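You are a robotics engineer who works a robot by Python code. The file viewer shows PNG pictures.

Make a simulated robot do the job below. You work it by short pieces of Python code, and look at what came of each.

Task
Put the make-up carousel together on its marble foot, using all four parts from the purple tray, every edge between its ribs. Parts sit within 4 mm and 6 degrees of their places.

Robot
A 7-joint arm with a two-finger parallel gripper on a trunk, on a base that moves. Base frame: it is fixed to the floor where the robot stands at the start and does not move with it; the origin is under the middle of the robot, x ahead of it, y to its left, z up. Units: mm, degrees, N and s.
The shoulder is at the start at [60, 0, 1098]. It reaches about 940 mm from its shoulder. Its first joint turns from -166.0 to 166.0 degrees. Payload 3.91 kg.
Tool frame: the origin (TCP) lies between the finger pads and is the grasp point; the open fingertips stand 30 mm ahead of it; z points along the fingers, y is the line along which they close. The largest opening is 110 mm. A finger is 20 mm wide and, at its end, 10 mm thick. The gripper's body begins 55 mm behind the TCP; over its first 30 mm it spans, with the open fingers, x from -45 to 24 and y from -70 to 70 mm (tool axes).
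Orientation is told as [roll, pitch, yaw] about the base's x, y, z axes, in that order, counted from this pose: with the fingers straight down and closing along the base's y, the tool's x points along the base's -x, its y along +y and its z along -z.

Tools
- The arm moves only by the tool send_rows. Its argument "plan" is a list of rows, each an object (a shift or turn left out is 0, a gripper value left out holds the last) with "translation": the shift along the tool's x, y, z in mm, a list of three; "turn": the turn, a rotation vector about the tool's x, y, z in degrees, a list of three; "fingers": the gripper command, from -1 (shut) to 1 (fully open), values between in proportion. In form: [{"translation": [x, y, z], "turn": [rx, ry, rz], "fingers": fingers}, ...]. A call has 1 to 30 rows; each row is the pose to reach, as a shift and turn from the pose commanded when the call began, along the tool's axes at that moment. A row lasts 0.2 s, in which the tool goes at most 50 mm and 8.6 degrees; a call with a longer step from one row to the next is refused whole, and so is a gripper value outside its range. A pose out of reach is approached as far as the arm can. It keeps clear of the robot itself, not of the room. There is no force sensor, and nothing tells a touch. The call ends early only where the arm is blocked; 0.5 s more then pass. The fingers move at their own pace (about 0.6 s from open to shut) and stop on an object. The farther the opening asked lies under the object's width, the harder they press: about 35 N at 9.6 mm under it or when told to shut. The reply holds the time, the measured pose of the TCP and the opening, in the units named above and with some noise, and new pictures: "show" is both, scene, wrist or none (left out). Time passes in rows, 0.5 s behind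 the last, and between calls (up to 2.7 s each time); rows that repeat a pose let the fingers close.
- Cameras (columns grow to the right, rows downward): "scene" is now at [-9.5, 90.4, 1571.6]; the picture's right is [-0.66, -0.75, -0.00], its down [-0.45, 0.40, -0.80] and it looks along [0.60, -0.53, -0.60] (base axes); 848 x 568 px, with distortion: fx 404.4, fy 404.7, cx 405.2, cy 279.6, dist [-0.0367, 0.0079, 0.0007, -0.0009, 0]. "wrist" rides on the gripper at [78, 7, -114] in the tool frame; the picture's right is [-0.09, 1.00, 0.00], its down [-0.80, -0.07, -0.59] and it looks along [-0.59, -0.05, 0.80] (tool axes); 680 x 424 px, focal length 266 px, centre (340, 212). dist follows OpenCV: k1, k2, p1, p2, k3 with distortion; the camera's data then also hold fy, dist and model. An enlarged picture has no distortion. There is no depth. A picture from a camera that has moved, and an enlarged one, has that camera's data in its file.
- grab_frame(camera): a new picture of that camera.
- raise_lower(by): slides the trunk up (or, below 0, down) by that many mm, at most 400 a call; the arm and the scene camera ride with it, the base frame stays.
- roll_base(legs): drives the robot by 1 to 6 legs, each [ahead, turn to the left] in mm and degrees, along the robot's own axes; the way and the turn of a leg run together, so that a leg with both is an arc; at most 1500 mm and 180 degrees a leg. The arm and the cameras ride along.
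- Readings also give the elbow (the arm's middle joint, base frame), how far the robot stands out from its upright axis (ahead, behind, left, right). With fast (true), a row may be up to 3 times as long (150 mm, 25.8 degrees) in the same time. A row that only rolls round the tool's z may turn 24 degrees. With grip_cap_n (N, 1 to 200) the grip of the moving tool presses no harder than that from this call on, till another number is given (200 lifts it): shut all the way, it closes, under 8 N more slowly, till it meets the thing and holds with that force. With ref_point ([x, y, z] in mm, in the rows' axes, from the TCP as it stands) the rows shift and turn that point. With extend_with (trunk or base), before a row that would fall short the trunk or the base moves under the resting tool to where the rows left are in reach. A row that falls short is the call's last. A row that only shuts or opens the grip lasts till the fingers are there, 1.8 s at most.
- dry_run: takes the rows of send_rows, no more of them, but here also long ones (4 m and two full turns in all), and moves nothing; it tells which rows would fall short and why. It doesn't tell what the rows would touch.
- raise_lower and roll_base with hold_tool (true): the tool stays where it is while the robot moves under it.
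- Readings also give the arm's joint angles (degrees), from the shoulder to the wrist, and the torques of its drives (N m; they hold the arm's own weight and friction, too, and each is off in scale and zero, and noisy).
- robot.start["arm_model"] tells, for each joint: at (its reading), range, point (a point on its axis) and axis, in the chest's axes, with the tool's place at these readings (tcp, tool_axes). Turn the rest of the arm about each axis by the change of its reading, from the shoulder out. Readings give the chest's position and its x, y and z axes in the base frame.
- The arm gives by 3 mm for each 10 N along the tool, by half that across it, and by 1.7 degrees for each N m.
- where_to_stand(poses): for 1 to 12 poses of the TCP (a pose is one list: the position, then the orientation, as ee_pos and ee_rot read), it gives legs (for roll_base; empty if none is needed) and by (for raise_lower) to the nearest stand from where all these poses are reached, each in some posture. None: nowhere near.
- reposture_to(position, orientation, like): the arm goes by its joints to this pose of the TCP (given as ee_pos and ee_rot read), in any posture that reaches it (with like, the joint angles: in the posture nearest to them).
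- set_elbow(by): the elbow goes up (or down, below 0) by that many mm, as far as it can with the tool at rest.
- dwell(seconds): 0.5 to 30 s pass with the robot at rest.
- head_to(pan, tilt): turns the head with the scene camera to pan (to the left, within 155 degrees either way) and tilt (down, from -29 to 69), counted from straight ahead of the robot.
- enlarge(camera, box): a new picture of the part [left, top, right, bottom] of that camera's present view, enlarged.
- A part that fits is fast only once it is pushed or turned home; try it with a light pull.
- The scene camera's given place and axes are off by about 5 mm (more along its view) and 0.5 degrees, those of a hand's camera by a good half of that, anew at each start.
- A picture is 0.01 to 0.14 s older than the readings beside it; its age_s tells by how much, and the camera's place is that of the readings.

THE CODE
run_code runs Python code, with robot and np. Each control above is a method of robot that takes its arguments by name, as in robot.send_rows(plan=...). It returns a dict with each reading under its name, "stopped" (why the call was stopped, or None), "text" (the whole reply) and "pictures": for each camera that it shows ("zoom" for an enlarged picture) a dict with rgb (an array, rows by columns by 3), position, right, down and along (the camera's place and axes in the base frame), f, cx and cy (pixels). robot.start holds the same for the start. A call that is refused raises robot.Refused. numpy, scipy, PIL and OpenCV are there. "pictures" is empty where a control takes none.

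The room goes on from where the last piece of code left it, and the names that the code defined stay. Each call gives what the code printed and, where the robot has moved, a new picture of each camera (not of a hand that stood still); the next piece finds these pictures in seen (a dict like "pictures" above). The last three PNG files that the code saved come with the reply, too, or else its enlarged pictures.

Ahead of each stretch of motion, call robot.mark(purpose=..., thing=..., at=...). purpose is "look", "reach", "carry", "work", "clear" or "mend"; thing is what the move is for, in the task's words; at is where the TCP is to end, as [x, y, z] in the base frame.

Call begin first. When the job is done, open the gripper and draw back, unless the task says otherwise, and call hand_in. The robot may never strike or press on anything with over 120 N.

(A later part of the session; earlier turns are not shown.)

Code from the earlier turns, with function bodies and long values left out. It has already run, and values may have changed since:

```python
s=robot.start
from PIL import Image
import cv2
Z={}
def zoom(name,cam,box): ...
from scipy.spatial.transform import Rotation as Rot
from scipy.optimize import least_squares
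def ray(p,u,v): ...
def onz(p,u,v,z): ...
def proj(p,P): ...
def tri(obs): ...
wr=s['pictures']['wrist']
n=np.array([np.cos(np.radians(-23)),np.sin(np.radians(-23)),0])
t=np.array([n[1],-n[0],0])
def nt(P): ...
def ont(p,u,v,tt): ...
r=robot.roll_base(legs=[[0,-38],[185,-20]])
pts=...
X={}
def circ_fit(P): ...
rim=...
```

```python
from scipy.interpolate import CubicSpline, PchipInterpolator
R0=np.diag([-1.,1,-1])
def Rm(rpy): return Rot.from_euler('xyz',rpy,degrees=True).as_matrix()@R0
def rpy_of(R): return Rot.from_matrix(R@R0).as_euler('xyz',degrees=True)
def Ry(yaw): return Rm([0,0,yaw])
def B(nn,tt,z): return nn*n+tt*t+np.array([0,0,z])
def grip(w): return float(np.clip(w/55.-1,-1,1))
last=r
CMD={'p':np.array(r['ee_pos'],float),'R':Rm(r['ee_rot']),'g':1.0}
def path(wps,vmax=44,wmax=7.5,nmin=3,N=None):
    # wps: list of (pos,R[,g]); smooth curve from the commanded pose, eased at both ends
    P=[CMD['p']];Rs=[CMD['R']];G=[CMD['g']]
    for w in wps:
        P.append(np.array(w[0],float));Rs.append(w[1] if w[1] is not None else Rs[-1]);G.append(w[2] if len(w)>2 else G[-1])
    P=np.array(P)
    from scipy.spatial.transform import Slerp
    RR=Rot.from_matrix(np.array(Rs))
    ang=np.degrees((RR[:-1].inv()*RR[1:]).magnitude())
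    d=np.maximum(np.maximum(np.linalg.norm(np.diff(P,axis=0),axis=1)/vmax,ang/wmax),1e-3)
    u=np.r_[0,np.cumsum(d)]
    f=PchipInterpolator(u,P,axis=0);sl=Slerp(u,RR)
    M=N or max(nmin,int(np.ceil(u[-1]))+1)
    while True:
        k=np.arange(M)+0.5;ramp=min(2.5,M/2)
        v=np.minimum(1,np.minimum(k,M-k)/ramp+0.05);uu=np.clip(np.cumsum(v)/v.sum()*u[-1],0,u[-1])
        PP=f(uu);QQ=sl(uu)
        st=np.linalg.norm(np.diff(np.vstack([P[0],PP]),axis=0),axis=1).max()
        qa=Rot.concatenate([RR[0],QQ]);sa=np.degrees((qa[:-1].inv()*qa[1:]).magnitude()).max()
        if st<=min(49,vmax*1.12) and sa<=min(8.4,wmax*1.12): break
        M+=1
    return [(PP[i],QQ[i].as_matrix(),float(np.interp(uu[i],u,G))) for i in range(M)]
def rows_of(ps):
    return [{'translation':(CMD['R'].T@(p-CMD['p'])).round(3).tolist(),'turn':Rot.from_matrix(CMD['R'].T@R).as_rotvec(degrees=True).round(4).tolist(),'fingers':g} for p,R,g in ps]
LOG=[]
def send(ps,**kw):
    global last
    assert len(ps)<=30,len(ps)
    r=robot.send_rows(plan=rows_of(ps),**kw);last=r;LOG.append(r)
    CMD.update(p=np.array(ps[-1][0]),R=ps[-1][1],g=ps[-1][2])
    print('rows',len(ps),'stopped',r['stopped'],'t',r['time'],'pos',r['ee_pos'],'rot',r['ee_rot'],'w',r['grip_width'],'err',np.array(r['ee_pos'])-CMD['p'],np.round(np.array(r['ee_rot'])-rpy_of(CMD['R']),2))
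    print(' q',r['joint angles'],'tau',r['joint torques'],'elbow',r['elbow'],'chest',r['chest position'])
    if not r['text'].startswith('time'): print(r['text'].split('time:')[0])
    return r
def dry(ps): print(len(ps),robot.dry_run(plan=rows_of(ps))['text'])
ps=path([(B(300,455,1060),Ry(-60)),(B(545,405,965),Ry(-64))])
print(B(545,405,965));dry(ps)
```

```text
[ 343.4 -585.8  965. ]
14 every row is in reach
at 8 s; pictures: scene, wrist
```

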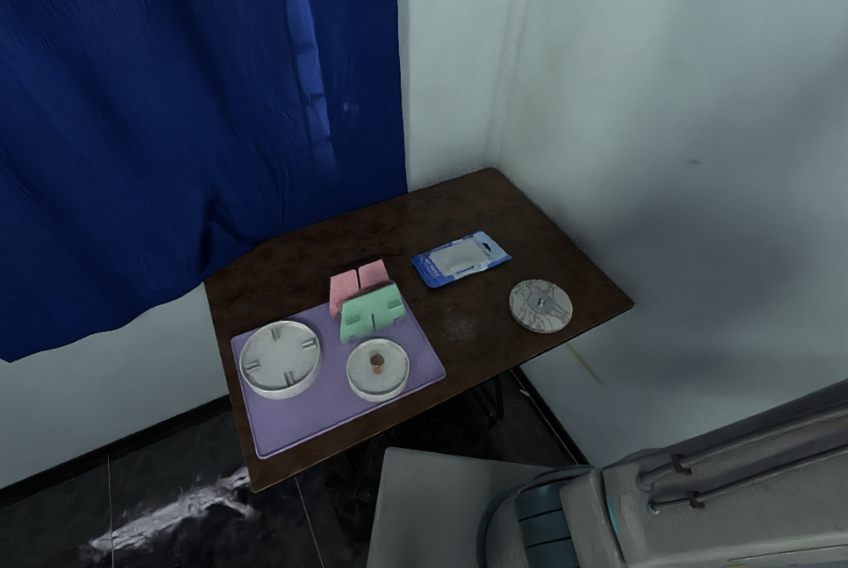

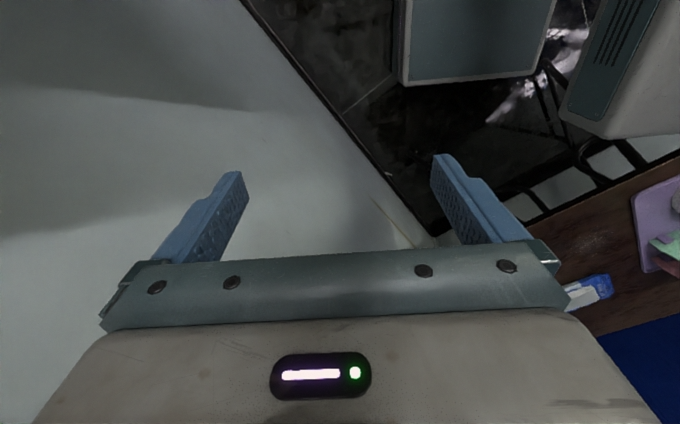

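```python
robot.mark(purpose='reach',thing='big dish (past the marble foot)',at=B(545,405,965).round().tolist())
r=send(ps,show='both');V={'d_s':r['pictures']['scene'],'d_w':r['pictures']['wrist']}
ST={'a':s,'d':r}
def zoomat(name,cam,P,rad):
    p=robot.grab_frame(camera=cam)['pictures'][cam]
    uv=proj(p,P)[0];h=rad*p['f']/((np.array(P)-p['position'])@p['along'])
    H,W=p['rgb'].shape[:2];w=h*W/H
    u=np.clip(uv[0],w,W-w);v=np.clip(uv[1],h,H-h)
    return zoom(name,cam,[int(max(0,u-w)),int(max(0,v-h)),int(min(W,u+w)),int(min(H,v+h))])
zoomat('d_foot','wrist',[368,-655,790],80);zoomat('d_pin','wrist',[368,-655,790],40);zoomat('d_hand','scene',np.array(r['ee_pos'])+[0,0,10],90);
```

```text
rows 14 stopped None t 11.1 pos [344.0, -584.8, 967.0] rot [-0.1, 0.3, -63.8] w 109.9 err [0.6 1.  2. ] [-0.1  0.3  0.2]
 q [20.6, 26.2, 16.1, 117.0, -11.4, 38.5, 9.2] tau [1.3, -16.45, 0.52, -5.46, 0.09, -0.01, 0.08] elbow [207.7, -382.1, 1425.2] chest [124.8, -135.8, 1098.0]
d_foot {'f': 858.7, 'cx': 351.3, 'cy': 342.5} (424, 680, 3)
d_pin {'f': 1711.6, 'cx': 362.5, 'cy': 469.0} (424, 680, 3)
d_hand {'f': 2270.5, 'cx': -454.5, 'cy': 321.1} (572, 848, 3)
at 11 s; pictures: scene, wrist, d_foot.png, d_pin.png, d_hand.png
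```

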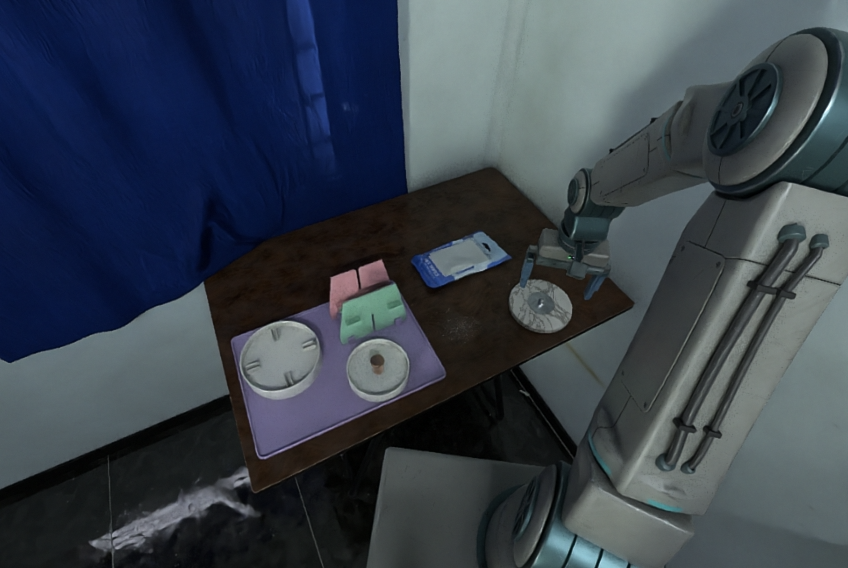

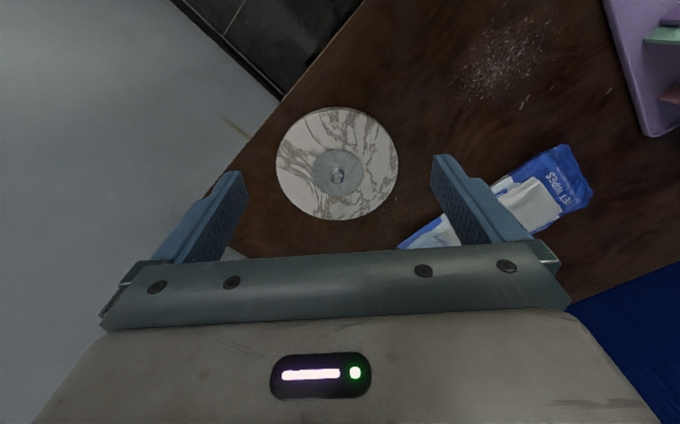

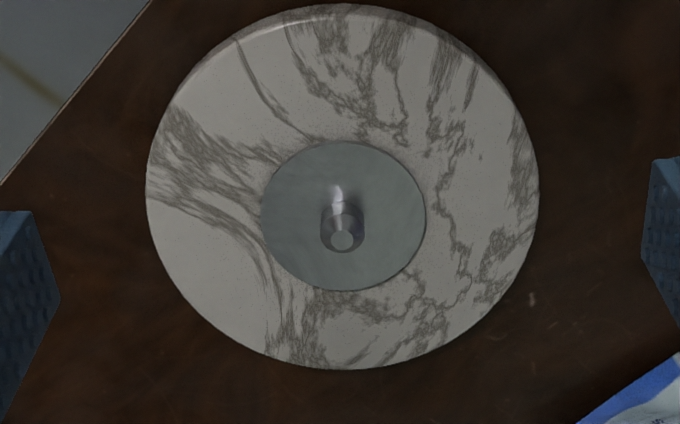

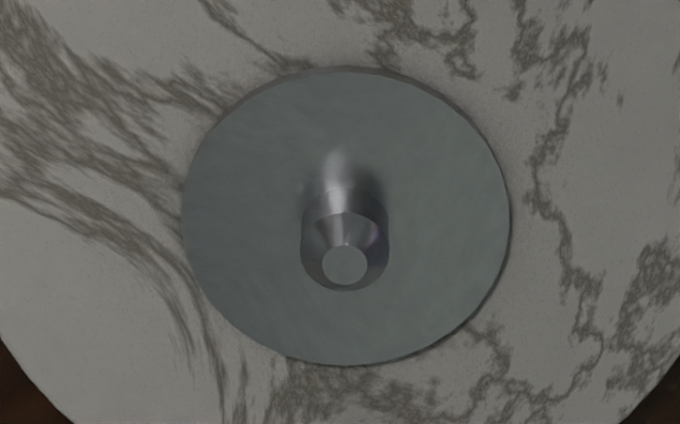

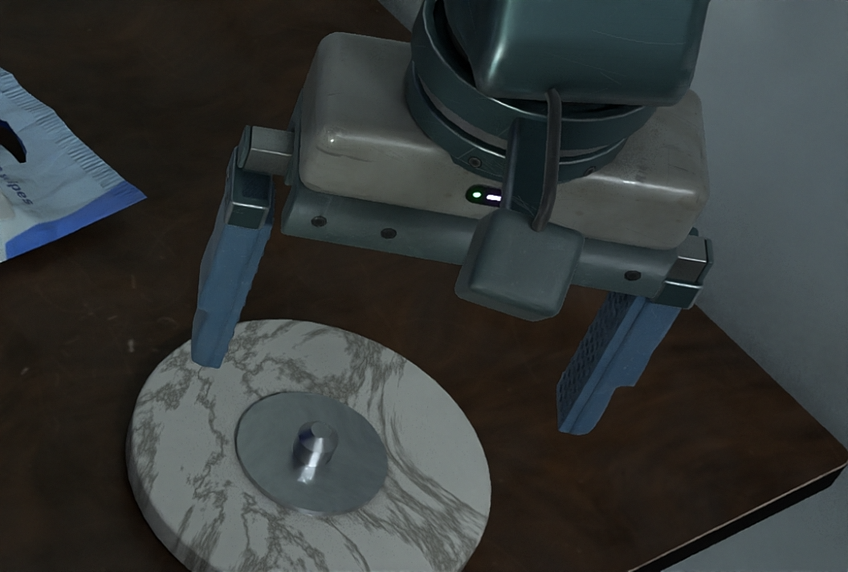

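```python
zoom('d_fl','wrist',[140,160,300,300]);zoom('d_fr','wrist',[400,140,560,290]);zoom('d_tray','wrist',[500,0,680,150]);
def toolcam(p,r):
    R=Rm(r['ee_rot']);q=dict(p)
    q['position']=R.T@(p['position']-np.array(r['ee_pos']))
    for k in('right','down','along'): q[k]=R.T@p[k]
    return q
np.set_printoptions(precision=4,suppress=True)
for p,rr in((wr,s),(V['d_w'],r),(Z['d_fl'],r)):
    q=toolcam(p,rr);print(q['position'],q['right'],q['down'],q['along'])
np.set_printoptions(precision=1,suppress=True)
for k,sg in(('d_fl',-1),('d_fr',1)):
    print(proj(toolcam(Z[k],r),[[10,55*sg,30],[-10,55*sg,30],[10,65*sg,30]]))
print(proj(Z['d_hand'],np.array(r['ee_pos'])+np.array([[10,55,30],[10,65,30],[10,-55,30],[10,-65,30]])@Rm(r['ee_rot']).T))
```

```text
d_fl {'f': 806.9, 'cx': 703.4, 'cy': 157.5} (424, 680, 3)
d_fr {'f': 753.1, 'cx': -55.7, 'cy': 203.5} (424, 680, 3)
d_tray {'f': 753.1, 'cx': -281.1, 'cy': 599.3} (424, 680, 3)
[  75.9843    7.6293 -112.8544] [-0.0906  0.9958  0.0029] [-0.799  -0.071  -0.5971] [-0.5944 -0.0564  0.8022]
[  78.9039    7.1301 -113.101 ] [-0.0868  0.9962 -0.002 ] [-0.8007 -0.0709 -0.5948] [-0.5927 -0.05    0.8039]
[  78.9039    7.1301 -113.101 ] [-0.0868  0.9962 -0.002 ] [-0.8007 -0.0709 -0.5948] [-0.5927 -0.05    0.8039]
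[[418.1  27.9]
 [446.1 112.5]
 [368.6  31.9]]
[[206.2  39.9]
 [195.4 124.6]
 [256.1  35.9]]
[[218.1 355.9]
 [188.2 350.1]
 [555.  420.7]
 [586.3 426.7]]
at 11 s; pictures: d_fl.png, d_fr.png, d_tray.png
```

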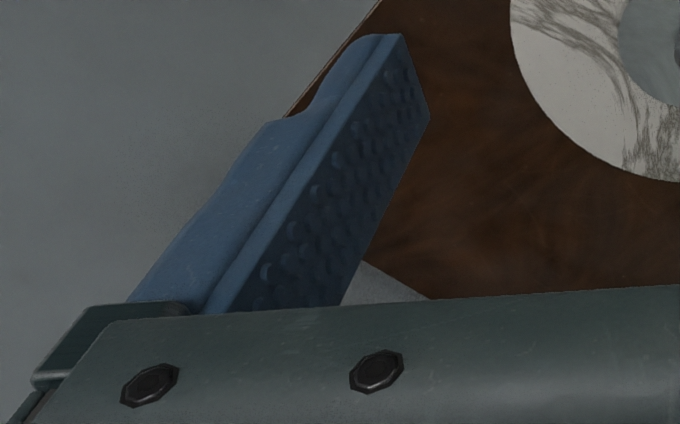

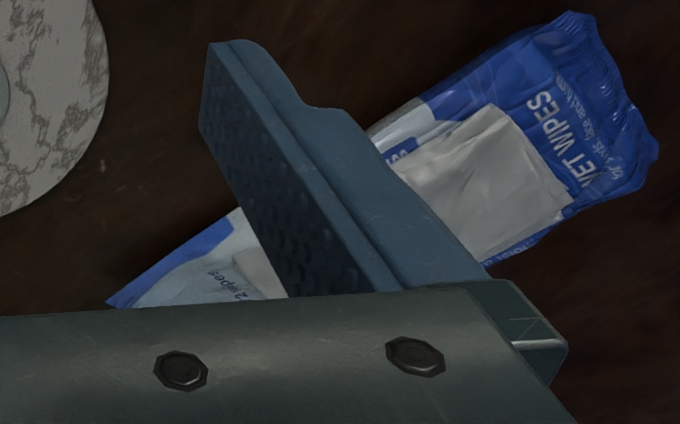

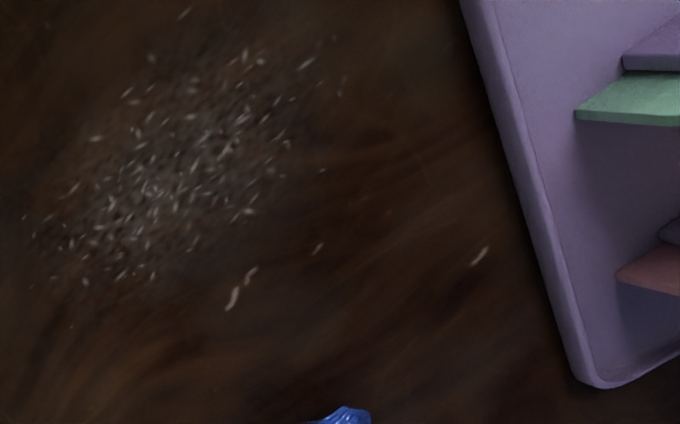

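```python
cb=np.array([704.5,-178.,811.])
def az(a): return np.array([np.cos(np.radians(a)),np.sin(np.radians(a)),0])
pg=cb+78.5*az(-158);pg[2]=895
ps=path([(B(600,130,950),Ry(-66),grip(50)),(pg,Ry(-68),grip(32))])
robot.mark(purpose='reach',thing='big dish',at=[round(pg[0]),round(pg[1]),826])
r=send(ps,show='both');V['e_s']=r['pictures']['scene'];V['e_w']=r['pictures']['wrist'];ST['e']=r
zoomat('e_big','wrist',cb,75);zoomat('e_hand','scene',np.array(r['ee_pos'])+[20,0,0],110);
q=toolcam(V['e_w'],r);print(q['position'],q['along']*100)
```

```text
rows 13 stopped None t 14.1 pos [631.9, -206.1, 897.4] rot [0.0, 0.2, -67.8] w 31.4 err [0.2 1.3 2.4] [0.  0.2 0.2]
 q [-43.3, 37.9, 14.9, 111.1, -16.4, 33.1, 79.4] tau [1.03, -18.91, 0.75, -4.22, 0.09, -0.05, 0.04] elbow [414.2, -242.0, 1375.1] chest [124.9, -135.7, 1097.8]
e_big {'f': 573.4, 'cx': 125.8, 'cy': 383.1} (424, 680, 3)
e_hand {'f': 1897.0, 'cx': 928.8, 'cy': 9.7} (572, 848, 3)
[  77.3    7.9 -113.1] [-59.2  -5.4  80.4]
at 14 s; pictures: scene, wrist, e_big.png, e_hand.png
```

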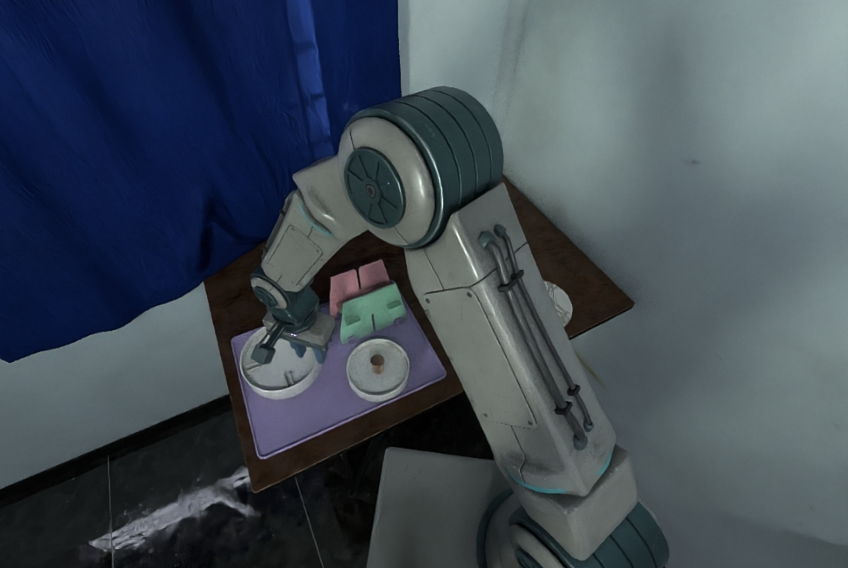

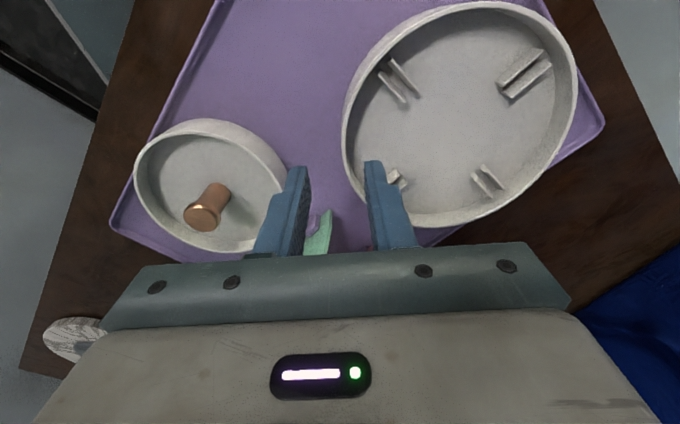

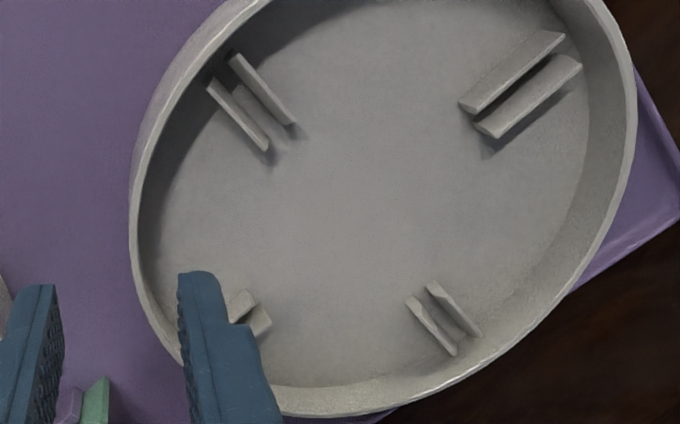

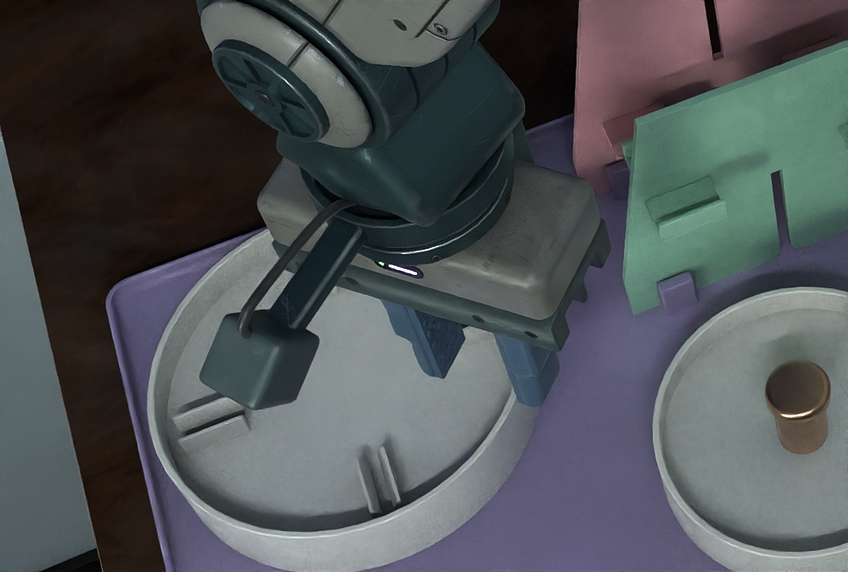

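```python
zoom('e_big2','wrist',[300,0,620,235]);zoom('e_top','wrist',[100,110,330,270]);zoom('e_f','wrist',[260,150,430,270]);
```

```text
e_big2 {'f': 480.7, 'cx': 123.5, 'cy': 382.5} (424, 680, 3)
e_top {'f': 706.1, 'cx': 671.2, 'cy': 270.3} (424, 680, 3)
e_f {'f': 941.4, 'cx': 322.3, 'cy': 219.1} (424, 680, 3)
at 14 s; pictures: e_big2.png, e_top.png, e_f.png
```

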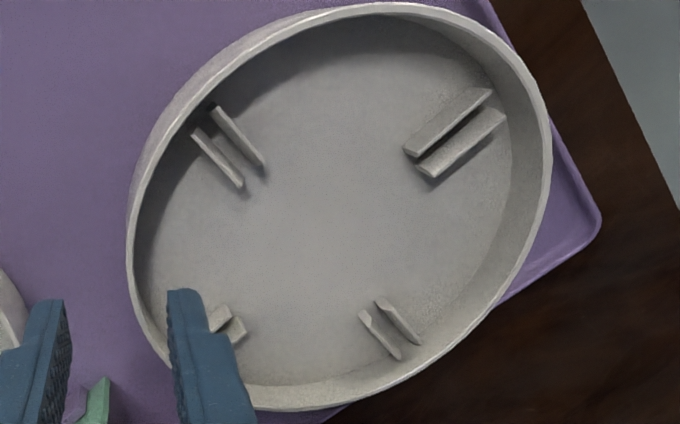

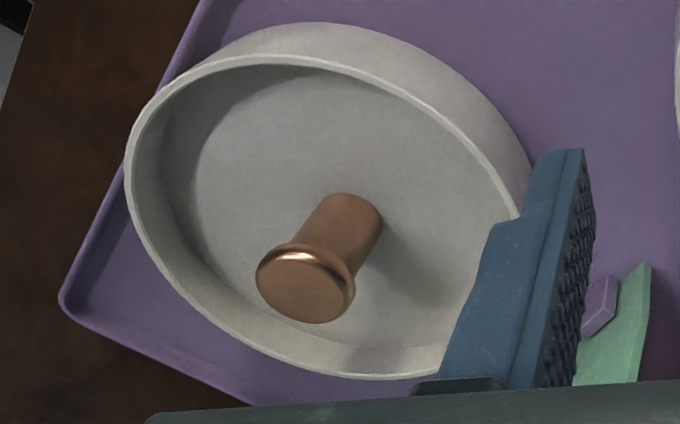

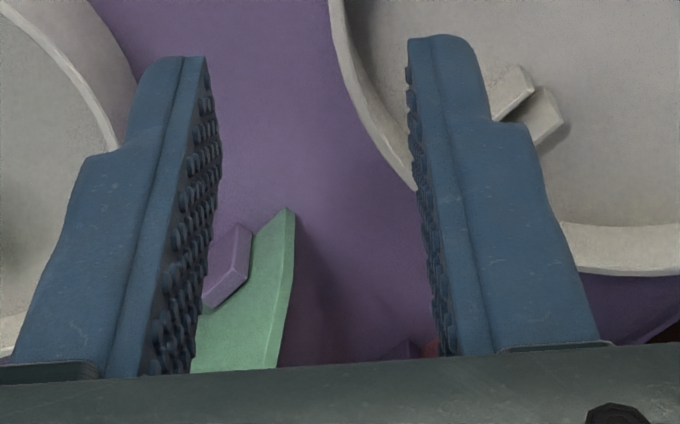

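```python
zoom('e_r1','wrist',[470,35,580,110]);zoom('e_r2','wrist',[345,45,450,115]);zoom('e_hs','scene',[280,315,345,372]);
```

```text
e_r1 {'f': 1506.2, 'cx': -705.9, 'cy': 1000.6} (424, 680, 3)
e_r2 {'f': 1613.8, 'cx': -8.3, 'cy': 1011.5} (424, 680, 3)
e_hs {'f': 4031.4, 'cx': 1350.8, 'cy': -352.6} (572, 848, 3)
at 14 s; pictures: e_r1.png, e_r2.png, e_hs.png
```

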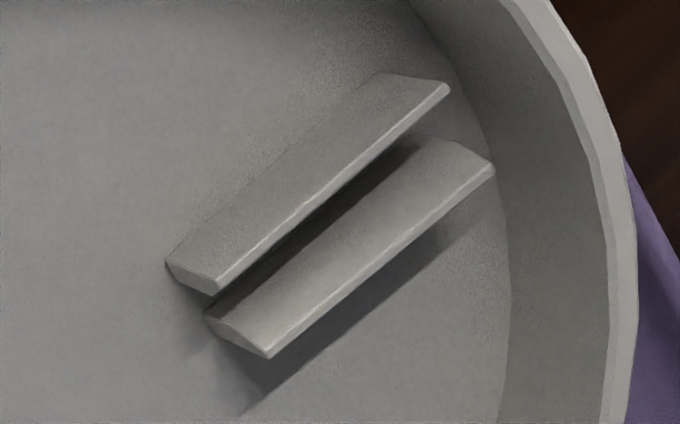

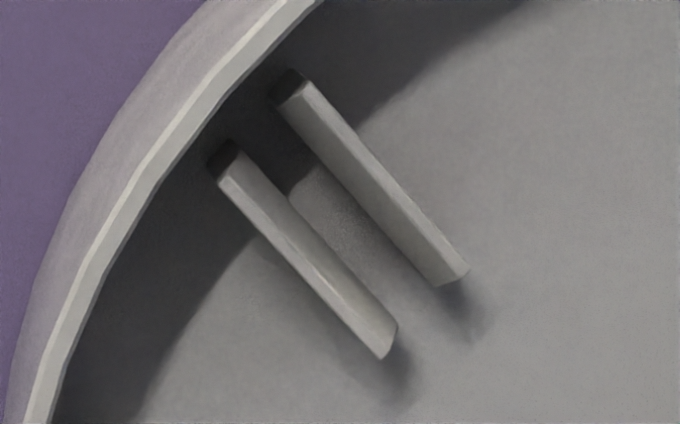

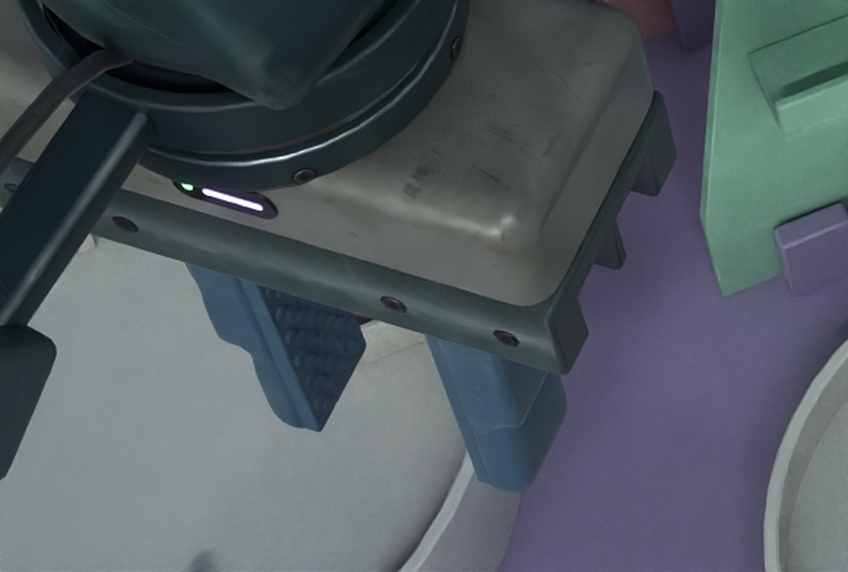

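```python
OBS={
'pin':[('b_foot',171,279),('c_foot',424,230),('d_pin',345,265),('d_hand',317,429)],
'knob':[('a_top',406,210),('c_top',422,214),('e_top',303,290),('e_hand',798,385)],
'gBL':[('a_pan',237,548),('c_pan',277,529),('e_f',287,208),('e_hs',724,296)],
'gBR':[('a_pan',630,461),('c_pan',641,384),('d_tray',575,113)],
'gTL':[('a_pan',257,249),('c_pan',278,292)],'gTR':[('a_pan',568,186),('c_pan',582,180)],'gS':[('a_pan',427,367),('c_pan',450,354)],
'pTL':[('a_pan',220,128),('c_pan',211,146)],'pTR':[('a_pan',517,71),('c_pan',503,43)],'pBL':[('a_pan',203,421),('c_pan',217,388)],
'Lno':[('a_big',211,306),('c_big',204,357),('e_r1',447,88)],'Lni':[('a_big',290,292),('c_big',287,324),('e_r1',217,283)],
'Lfo':[('a_big',210,285),('c_big',197,327),('e_r1',493,168)],'Lfi':[('a_big',286,270),('c_big',277,297),('e_r1',268,355)],
'Nli':[('a_big',413,349),('c_big',432,379),('e_r2',467,270)],'Nri':[('a_big',447,342),('c_big',466,367),('e_r2',382,358)],
'Nro':[('c_big',489,437),('e_r2',221,183)],
'Flo':[('a_big',384,124),('c_big',350,98)],'Fri':[('c_big',398,150),('e_big',406,300)],'Fli':[('c_big',365,163),('e_big',427,287)],
}
del OBS['Flo']
# tool-fixed: name -> function of tool params
TOBS=[('d_fl','s',-2,150,385),('d_fl','s',-1,376,372),('d_fr','s',1,181,371),('d_fr','s',2,415,357),('d_hand','s',2,318,221),('d_hand','s',1,388,233),('d_hand','s',-2,632,275),
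('e_hs','s',1,124,224),('e_hs','s',-1,393,304),('e_hs','s',-2,507,338),
('d_fl','f',(1,-1),401,34),('d_fl','f',(-1,-1),429,115),('d_fr','f',(1,1),210,43),('d_fr','f',(-1,1),198,124),('e_f','f',(1,-1),205,57),('e_f','f',(1,1),408,39),
('e_hs','f',(1,1),319,430),('e_hs','f',(-1,1),366,345),('d_hand','f',(1,1),221,367),('d_hand','f',(1,-1),559,430)]
def camR(p): 
    M=np.c_[p['right'],p['down'],p['along']];U,_,Vt=np.linalg.svd(M);return U@Vt
def adj(p,d):
    R=camR(p);R2=R@Rot.from_rotvec(np.radians(d[3:6])).as_matrix();q=dict(p)
    q['position']=p['position']+R@d[:3];q['right'],q['down'],q['along']=R2.T;return q
def iswrist(p): return p['rgb'].shape[0]==424
MW=np.array([[-0.0888,0.9960,0.0],[-0.800,-0.071,-0.5955],[-0.5931,-0.0534,0.8033]]).T
U_,_,V_=np.linalg.svd(MW);MW=U_@V_;MP=np.array([77.8,7.3,-113.6])
def tool_from_cam(p):
    R=camR(p)@MW.T;return p['position']-R@MP,R
def ba(sig_sc=(0.4,0.04),sig_w=(0.4,0.06),verbose=True):
    names=list(OBS);sts=sorted({o[0][0] for v in OBS.values() for o in v}|{o[0][0] for o in TOBS})
    X0=np.array([tri([(Z[a],u,v) for a,u,v in OBS[k]])[0] for k in names])
    def unpack(x):
        return x[:6],x[6:12],x[12:19],{k:x[19+12*i:31+12*i] for i,k in enumerate(sts)},x[19+12*len(sts):].reshape(-1,3)
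    wcam={k[0]:Z[k] for k in Z if iswrist(Z[k])}
    def res(x,det=False):
        ds,dw,tp,dn,XX=unpack(x);out=[];D=[]
        C={}
        def cam(a):
            if a not in C:
                p=Z[a];C[a]=adj(p,dw+dn[a[0]][6:]) if iswrist(p) else adj(p,ds+dn[a[0]][:6])
            return C[a]
        for k,P in zip(names,XX):
            for a,u,v in OBS[k]:
                e=proj(cam(a),P)[0]-[u,v];out+=list(e/2);D.append((k,a,e))
        for a,kind,i,u,v in TOBS:
            st=a[0];tp_,R=tool_from_cam(adj(wcam[st],dn[st][6:]))
            if kind=='s': L=np.array([tp[0],np.sign(i)*tp[abs(i)],tp[3]])
            else: L=np.array([i[0]*tp[4],i[1]*(ST[st]['grip_width']/2+tp[5]),tp[6]])
            e=proj(cam(a),tp_+R@L)[0]-[u,v];out+=list(e/2);D.append((kind+str(i),a,e))
        out+=list(ds/[4,4,6,.5,.5,.5])+list(dw/[2.5,2.5,3.5,.3,.3,.3])+[(tp[0]-24)/1.5,(tp[4]-10)/.5,(tp[5]-.5)/.7,(tp[6]-30)/.5]
        for k in sts: out+=list(dn[k]/np.repeat(list(sig_sc)+list(sig_w),3))
        return D if det else np.array(out)
    x0=np.r_[np.zeros(12),24,28,55,-62,10,.5,30,np.zeros(12*len(sts)),X0.ravel()]
    S=least_squares(res,x0,loss='soft_l1',f_scale=1.5,x_scale='jac')
    ds,dw,tp,dn,XX=unpack(S.x);sd=np.sqrt(np.diag(np.linalg.inv(S.jac.T@S.jac)))
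    if verbose:
        with np.printoptions(precision=2,suppress=True):
            print('cost',S.cost,'\nds',ds,sd[:6],'\ndw',dw,sd[6:12],'\ntp',tp)
            for k in sts: print(k,dn[k])
        print([(k,a,e.round(1).tolist()) for k,a,e in res(S.x,True) if np.abs(e).max()>2.5])
    return ds,dw,dict(zip(names,XX)),dn
DS,DW,X,DN=ba()
for k,P in X.items(): print(k,P,nt(P))
```

```text
cost 33.265722032954436 
ds [-2.41 -0.13 -6.81  0.43 -0.09  0.46] [1.52 2.01 1.5  0.14 0.1  0.06] 
dw [ 0.95 -2.65  3.37 -0.07  0.22 -0.02] [0.24 0.58 0.9  0.19 0.11 0.09] 
tp [ 23.08  25.25  45.96 -63.5    9.49   0.82  29.9 ]
a [ 0.01 -0.06 -0.02  0.01  0.    0.    0.   -0.   -0.   -0.    0.   -0.  ]
b [ 0.    0.1  -0.05 -0.02 -0.01 -0.01 -0.   -0.    0.   -0.    0.   -0.  ]
c [-0.04 -0.08  0.1   0.01 -0.   -0.   -0.    0.    0.    0.    0.   -0.  ]
d [ 0.12  0.16 -0.05 -0.02  0.02  0.01 -0.06  0.13  0.05 -0.01 -0.02 -0.03]
e [-0.11 -0.11  0.    0.02 -0.02  0.01 -0.08 -0.12 -0.05  0.    0.01  0.  ]
[('Fri', 'c_big', [3.4, 1.6]), ('Fri', 'e_big', [12.1, 0.8]), ('Fli', 'c_big', [5.4, 1.1]), ('Fli', 'e_big', [13.8, 0.2])]
pin [ 369.4 -652.   810.4] [594.8 455.8 810.4]
knob [ 543.8 -289.5  837.9] [613.7  53.9 837.9]
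gBL [ 648.5 -286.6  783. ] [708.9  10.5 783. ]
gBR [ 584.4 -424.7  783.6] [703.9 162.6 783.6]
gTL [ 643.  -306.5  921.6] [711.6  30.9 921.6]
gTR [ 595.3 -407.1  922.9] [707.1 142.2 922.9]
gS [ 616.2 -355.5  853.7] [706.1  86.4 853.7]
pTL [ 705.  -334.7  923.5] [779.7  32.6 923.5]
pTR [ 658.7 -436.4  923.2] [776.8 144.3 923.2]
pBL [ 710.9 -314.9  784.8] [777.4  12.1 784.8]
Lno [ 735.8 -110.5  816.8] [ 720.5 -185.8  816.8]
Lni [ 724.6 -134.5  816.5] [ 719.5 -159.3  816.5]
Lfo [ 747.  -115.2  815.8] [ 732.7 -185.8  815.8]
Lfi [ 737.3 -139.4  813.8] [ 733.1 -159.7  813.8]
Nli [ 673.4 -153.7  814. ] [ 679.9 -121.7  814. ]
Nri [ 668.7 -164.9  813.3] [ 680.  -109.5  813.3]
Nro [ 644.6 -153.8  811.4] [ 653.5 -110.3  811.4]
Fri [ 774.6 -210.4  775.5] [ 795.2 -109.   775.5]
Fli [ 768.1 -196.4  792.2] [ 783.8 -119.3  792.2]
at 14 s; pictures: none, as the robot has not moved
```

```python
del OBS['Fri'],OBS['Fli']
DS,DW,X,DN=ba()
for k,P in X.items(): print(k,P,nt(P))
def cal(p): 
    if isinstance(p,str): p=Z[p]
    return adj(p,DW if iswrist(p) else DS)
from scipy.ndimage import map_coordinates, gaussian_filter
def circ(c,R,ang,Rw=np.eye(3)):
    a=np.radians(np.asarray(ang,float));return np.array(c)+np.c_[R*np.cos(a),R*np.sin(a),0*a]@Rw.T
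def draw(p,curves,name,scale=1.5):
    im=cv2.resize(p['rgb'],None,fx=scale,fy=scale,interpolation=cv2.INTER_CUBIC).copy()
    cols=[(255,0,0),(0,255,0),(255,255,0),(0,200,255),(255,0,255)]
    for i,c in enumerate(curves):
        uv=(proj(p,c)+.5)*scale-.5
        for q in uv:
            if abs(q).max()<5000: cv2.circle(im,tuple(int(x) for x in (q*16).round()),14,cols[i%5],-1,cv2.LINE_AA,4)
    Image.fromarray(im).save(name+'.png')
def seg(a,b,k=12): return np.linspace(np.array(a,float),np.array(b,float),k)
rimo={'c_big':[(164,315),(200,195),(300,97),(450,52),(570,88),(652,230),(610,355),(500,445),(350,482),(230,445)],
'e_big2':[(126,255),(148,170),(240,55),(385,2),(490,33),(552,150),(500,297),(400,385),(300,412),(150,340)]}
def f(x,k):
    return np.concatenate([np.hypot(*(np.array([onz(cal(a),*q,x[2]) for q in v])[:,:2]-x[:2]).T)-x[3] for a,v in k.items()])
S=least_squares(f,[705,-178,820,80],args=(rimo,));print(S.x,S.fun)
cb=S.x[:3].copy()
A=np.arange(0,360,3)
for k in ('e_big2','c_big'):
    draw(cal(k),[circ(cb,S.x[3],A),circ(cb,77.3,A),circ(cb-[0,0,18],77.3,A),circ([cb[0],cb[1],783],S.x[3],A)],'o_'+k)
```

```text
cost 12.988149157203292 
ds [-1.98  0.06 -6.83  0.44 -0.12  0.46] [1.52 2.01 1.49 0.14 0.1  0.06] 
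dw [ 1.07 -2.62  3.48 -0.06  0.17  0.01] [0.24 0.58 0.9  0.19 0.11 0.09] 
tp [ 23.    25.26  45.97 -63.41   9.48   0.81  29.9 ]
a [ 0.03 -0.03 -0.    0.01  0.01 -0.   -0.   -0.   -0.    0.   -0.   -0.  ]
b [ 0.01  0.09 -0.03 -0.01 -0.   -0.01 -0.    0.   -0.    0.    0.   -0.  ]
c [-0.04 -0.09  0.05  0.01 -0.01  0.   -0.    0.   -0.   -0.    0.   -0.  ]
d [ 0.09  0.15 -0.04 -0.02  0.02  0.01 -0.02  0.15  0.05 -0.01 -0.01 -0.03]
e [-0.11 -0.11  0.    0.01 -0.02  0.01 -0.1  -0.14 -0.05  0.01 -0.01  0.01]
[]
pin [ 369.4 -652.   810.4] [594.8 455.8 810.4]
knob [ 543.7 -289.4  838. ] [613.6  54.  838. ]
gBL [ 648.3 -286.5  783.3] [708.7  10.4 783.3]
gBR [ 584.7 -424.9  783.3] [704.2 162.7 783.3]
gTL [ 643.4 -306.8  921.2] [712.1  31.  921.2]
gTR [ 595.6 -407.5  922.5] [707.5 142.3 922.5]
gS [ 616.6 -355.8  853.2] [706.6  86.6 853.2]
pTL [ 705.5 -335.   923. ] [780.3  32.7 923. ]
pTR [ 659.1 -436.7  922.7] [777.3 144.5 922.7]
pBL [ 711.4 -315.2  784.2] [778.   12.2 784.2]
Lno [ 736.2 -110.6  816.2] [ 720.9 -185.8  816.2]
Lni [ 724.7 -134.6  816.1] [ 719.7 -159.3  816.1]
Lfo [ 747.4 -115.4  815. ] [ 733.1 -185.8  815. ]
Lfi [ 737.5 -139.6  813.3] [ 733.4 -159.7  813.3]
Nli [ 673.3 -153.7  814.1] [ 679.9 -121.6  814.1]
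Nri [ 668.6 -164.9  813.4] [ 679.9 -109.4  813.4]
Nro [ 644.5 -153.8  812. ] [ 653.3 -110.3  812. ]
[ 710.9 -177.6  821.2   80.4] [ 0.2 -0.7 -0.7 -0.4 -2.1  0.5  1.5  0.   0.5  1.1 -0.1 -1.  -0.3 -0.3
 -0.7 -0.1 -0.1  2.2  1.2 -0.7]
at 14 s; pictures: o_e_big2.png, o_c_big.png
```

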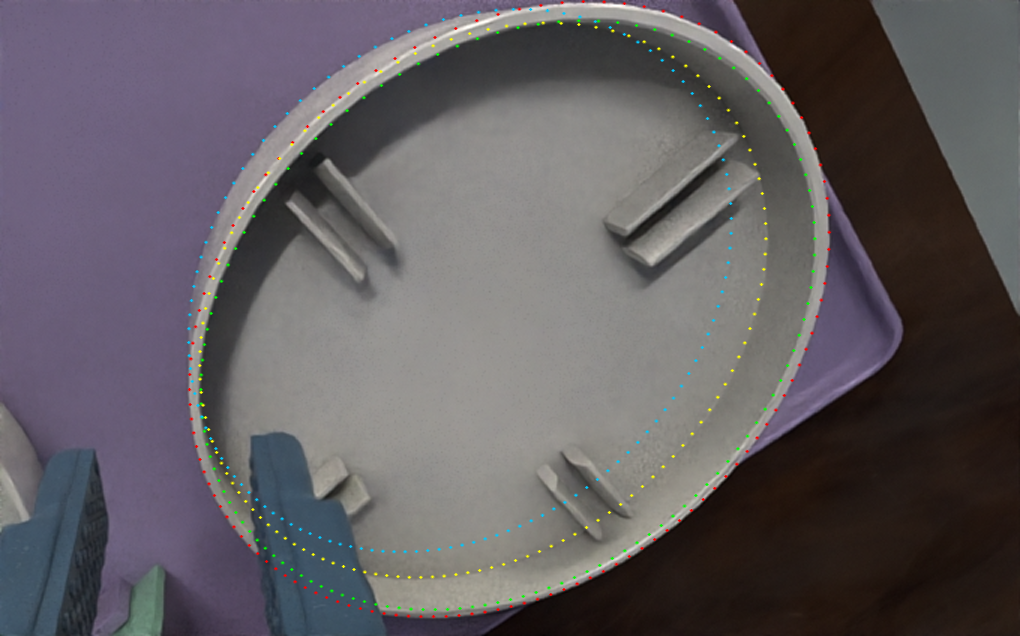

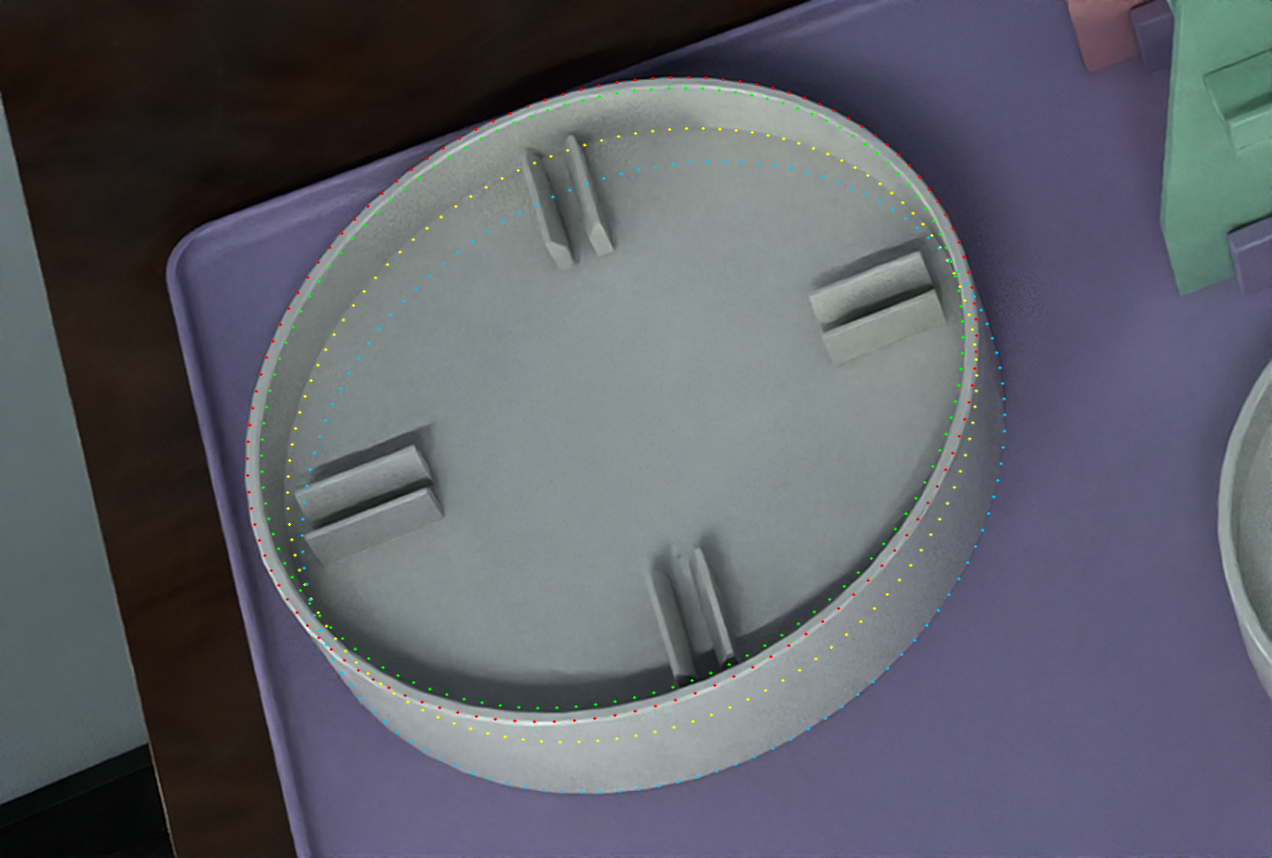

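```python
def edge_pts(p,P,T,srch,sig=1.0,minmag=3):
    # P: 3D points, T: their tangents. returns found pixel, normal, strength
    im=gaussian_filter(p['rgb'].astype(float),(sig,sig,0));H,W=im.shape[:2]
    uv=proj(p,P);tt=proj(p,P+T*.5)-uv;tt/=np.linalg.norm(tt,axis=1)[:,None];nn=np.c_[-tt[:,1],tt[:,0]]
    ss=np.arange(-srch-1,srch+1.01,.25);out=[]
    for i in range(len(P)):
        Q=uv[i]+ss[:,None]*nn[i]
        if Q[:,0].min()<3 or Q[:,1].min()<3 or Q[:,0].max()>W-4 or Q[:,1].max()>H-4: continue
        pr=np.mean([np.stack([map_coordinates(im[...,c],[Q[:,1]+k*tt[i,1],Q[:,0]+k*tt[i,0]],order=1) for c in range(3)],1) for k in(-2,0,2)],0)
        g=np.linalg.norm(pr[8:]-pr[:-8],axis=1)/2;s_=ss[4:-4];j=np.argmax(g)
        if j==0 or j==len(g)-1 or g[j]<minmag: continue
        out.append((i,uv[i]+s_[j]*nn[i],nn[i],g[j]))
    return out
def fit_edges(model,x0,cams,free,srch=(3,1.5,1.0),prior=None,verbose=True):
    # model(x,cam,x_ref)->(P,T); search widths in mm
    x=np.array(x0,float);free=list(free)
    for sw in srch:
        E=[];xr=x.copy()
        for p in cams:
            P,T=model(x,p,xr);k=p['f']/np.mean((P-p['position'])@p['along'])
            e=edge_pts(p,P,T,max(1.5,sw*k))
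            if e: E.append((p,np.array([a[0] for a in e]),np.array([a[1] for a in e]),np.array([a[2] for a in e]),k))
        def res(y):
            z=x.copy();z[free]=y
            o=[((proj(p,model(z,p,xr)[0][i])-uv)*nn).sum(1)/k for p,i,uv,nn,k in E]
            if prior is not None: o.append(np.atleast_1d(prior(z)))
            return np.concatenate(o)
        S=least_squares(res,x[free],loss='cauchy',f_scale=.25*sw if sw>1 else .25);x[free]=S.x
    if verbose:
        with np.printoptions(precision=2,suppress=True): print(x,'n',[len(e[1]) for e in E],'med',np.median(np.abs(S.fun)).round(2))
    return x
AN=np.radians(np.arange(0,360,3))
def tilt(rx,ry): return Rot.from_rotvec(np.radians([rx,ry,0])).as_matrix()
def rim_model(x,p,xr):
    # x: cx,cy,cz,rx,ry,Rout,Rin
    R=tilt(x[3],x[4]);e=np.c_[np.cos(AN),np.sin(AN),0*AN];T=np.c_[-np.sin(AN),np.cos(AN),0*AN]@R.T
    er=e@tilt(xr[3],xr[4]).T;v=p['position']-(xr[:3]+xr[5]*er);far=(er*v).sum(1)<0
    return x[:3]+(e*np.where(far,x[5],x[6])[:,None])@R.T,T
x0=[*cb,0,0,80.3,77.5]
xb=fit_edges(rim_model,x0,[cal(k) for k in('e_big2','c_big','a_big')],[0,1,2,5,6],srch=(1.5,1,1))
for k in('e_big2','c_big','a_big'): fit_edges(rim_model,xb,[cal(k)],[0,1,2],srch=(1,1))
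fit_edges(rim_model,xb,[cal('e_big2')],[0,1,2,3,4],srch=(1,1))
def toolpose(r,p=None):
    pc,Rc=tool_from_cam(p or r['pictures']['wrist']);return pc,Rc
def report(r,p=None):
    pc,Rc=toolpose(r,p)
    with np.printoptions(precision=2,suppress=True): print('cam-tool',pc,rpy_of(Rc),'-cmd',pc-CMD['p'],np.degrees(Rot.from_matrix(Rc@CMD['R'].T).as_rotvec()))
def sync(r,k=1.0,p=None):
    pc,Rc=toolpose(r,p);CMD['p']=CMD['p']+k*(pc-CMD['p']);CMD['R']=Rot.from_rotvec(k*Rot.from_matrix(Rc@CMD['R'].T).as_rotvec()).as_matrix()@CMD['R']
report(ST['e'])
```

```text
[ 711.29 -177.36  820.35    0.      0.     80.74   78.04] n [100, 120, 116] med 0.16
[ 711.32 -177.99  820.49    0.      0.     80.74   78.04] n [101] med 0.08
[ 711.17 -177.36  820.33    0.      0.     80.74   78.04] n [120] med 0.08
[ 711.43 -177.14  820.38    0.      0.     80.74   78.04] n [118] med 0.08
[ 711.35 -177.96  820.48   -0.07    0.01   80.74   78.04] n [101] med 0.09
cam-tool [ 632.56 -206.13  896.78] [  0.03   0.31 -67.88] -cmd [0.85 1.28 1.78] [0.3  0.09 0.12]
at 14 s; pictures: none, as the robot has not moved
```

```python
sync(ST['e'],0.8)
cb=np.array([711.3,-177.8,820.4])
pg=cb+79.3*az(-158.5);pg[2]=835.2
ps=path([(pg,Ry(-68.5),grip(24))],vmax=22)
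ps+= [(pg,Ry(-68.5),grip(24)),(pg,Ry(-68.5),-1.0)]
robot.mark(purpose='reach',thing='big dish',at=pg.round().tolist())
r=send(ps,show='both');ST['f']=r;report(r)
zoom('f_big','wrist',[300,0,680,260]);
```

```text
rows 6 stopped None t 15.8 pos [636.7, -207.0, 836.2] rot [0.2, -0.2, -68.5] w 1.3 err [-0.8 -0.1  1. ] [ 0.2 -0.2  0. ]
 q [-46.4, 45.4, 11.1, 109.6, -18.3, 26.4, 81.6] tau [-0.01, -18.59, 0.46, -4.69, -0.01, -0.11, 0.05] elbow [451.2, -238.3, 1340.4] chest [124.8, -135.7, 1097.8]
cam-tool [ 638.32 -207.54  835.33] [  0.17  -0.11 -68.49] -cmd [ 0.8  -0.68  0.13] [-0.04 -0.19  0.01]
f_big {'f': 434.5, 'cx': 125.5, 'cy': 345.7} (424, 680, 3)
at 16 s; pictures: scene, wrist, f_big.png
```

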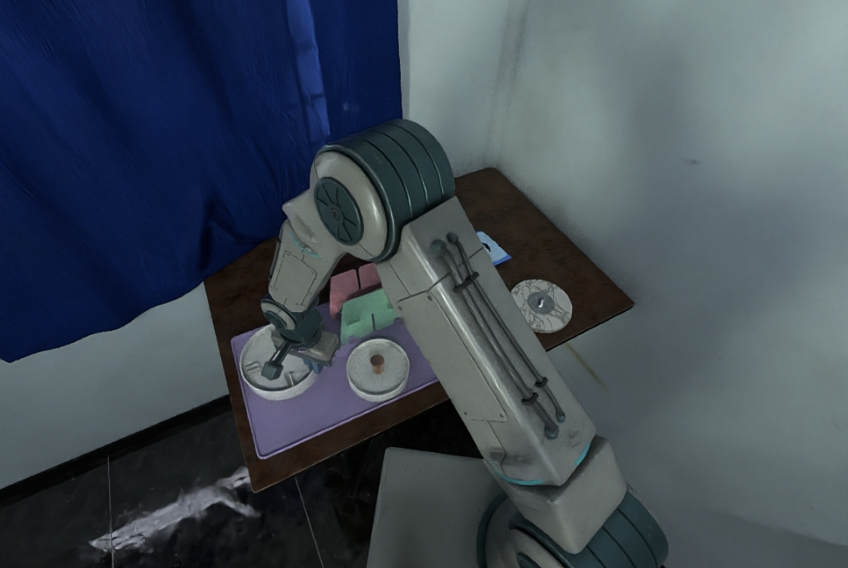

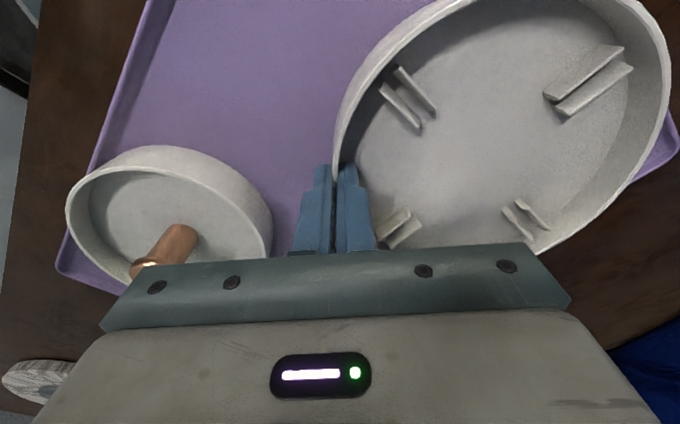

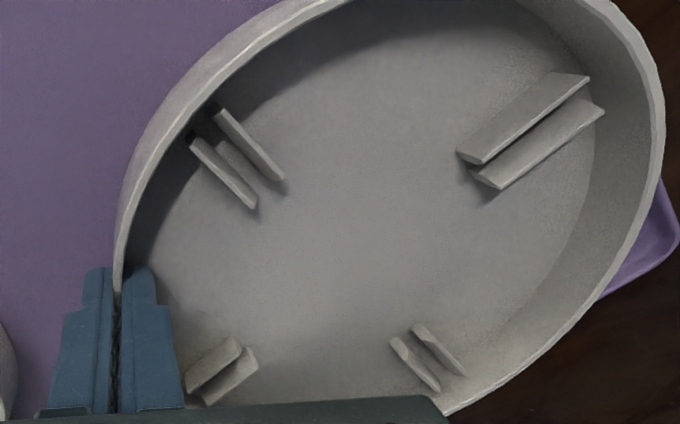

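```python
xf=fit_edges(rim_model,[*cb,0,0,80.74,78.04],[cal('f_big')],[0,1,2,3,4],srch=(2,1,1))
def disc_model(x,p,xr):
    e=np.c_[np.cos(AN),np.sin(AN),0*AN];T=np.c_[-np.sin(AN),np.cos(AN),0*AN]
    v=p['position']-(xr[:3]+xr[3]*e);far=(e*v).sum(1)<0
    P=x[:3]+e*x[3];P[~far,2]-=x[4];return P,T
pin=X['pin']
plate={'d_pin':[(181,210),(345,366),(510,215),(230,320),(470,315)],'c_foot':[(306,240),(385,176),(518,275),(470,200)]}
S=least_squares(f,[369,-652,795,30],args=(plate,));print(S.x,S.fun)
xp=fit_edges(disc_model,[*S.x,2],[cal(k) for k in('d_pin','c_foot','b_foot')],range(5),srch=(1,1))
mar={'d_foot':[(146,200),(340,369),(539,195),(200,315),(490,310)],'c_foot':[(350,73),(200,130),(560,140),(662,310)]}
S=least_squares(f,[369,-652,795,70],args=(mar,));print(S.x,S.fun)
xm=fit_edges(disc_model,[*S.x,12],[cal(k) for k in('d_foot','c_foot')],range(5),srch=(2,1,1))
for k in('d_pin','c_foot'):
    draw(cal(k),[circ(xp[:3],xp[3],A),circ(xm[:3],xm[3],A),circ(xm[:3]-[0,0,xm[4]],xm[3],A),circ(pin,4,A[::4]),circ(pin-[0,0,6],8,A[::4])],'o_'+k)
```

```text
[ 711.04 -176.98  819.46   -0.21   -0.18   80.74   78.04] n [65] med 0.07
[ 369.  -650.8  797.8   30. ] [ 0.1  0.3 -0.  -0.3  0.   0.  -0.1  0.   0.1]
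[ 369.05 -651.2   797.15   30.05    3.09] n [110, 102, 77] med 0.18
[ 369.5 -652.4  791.2   72.3] [ 0.1 -0.4  0.   0.4 -0.1  0.2  0.1  0.1 -0.4]
[ 368.85 -650.95  793.08   72.05   11.05] n [113, 119] med 0.13
at 16 s; pictures: o_d_pin.png, o_c_foot.png
```

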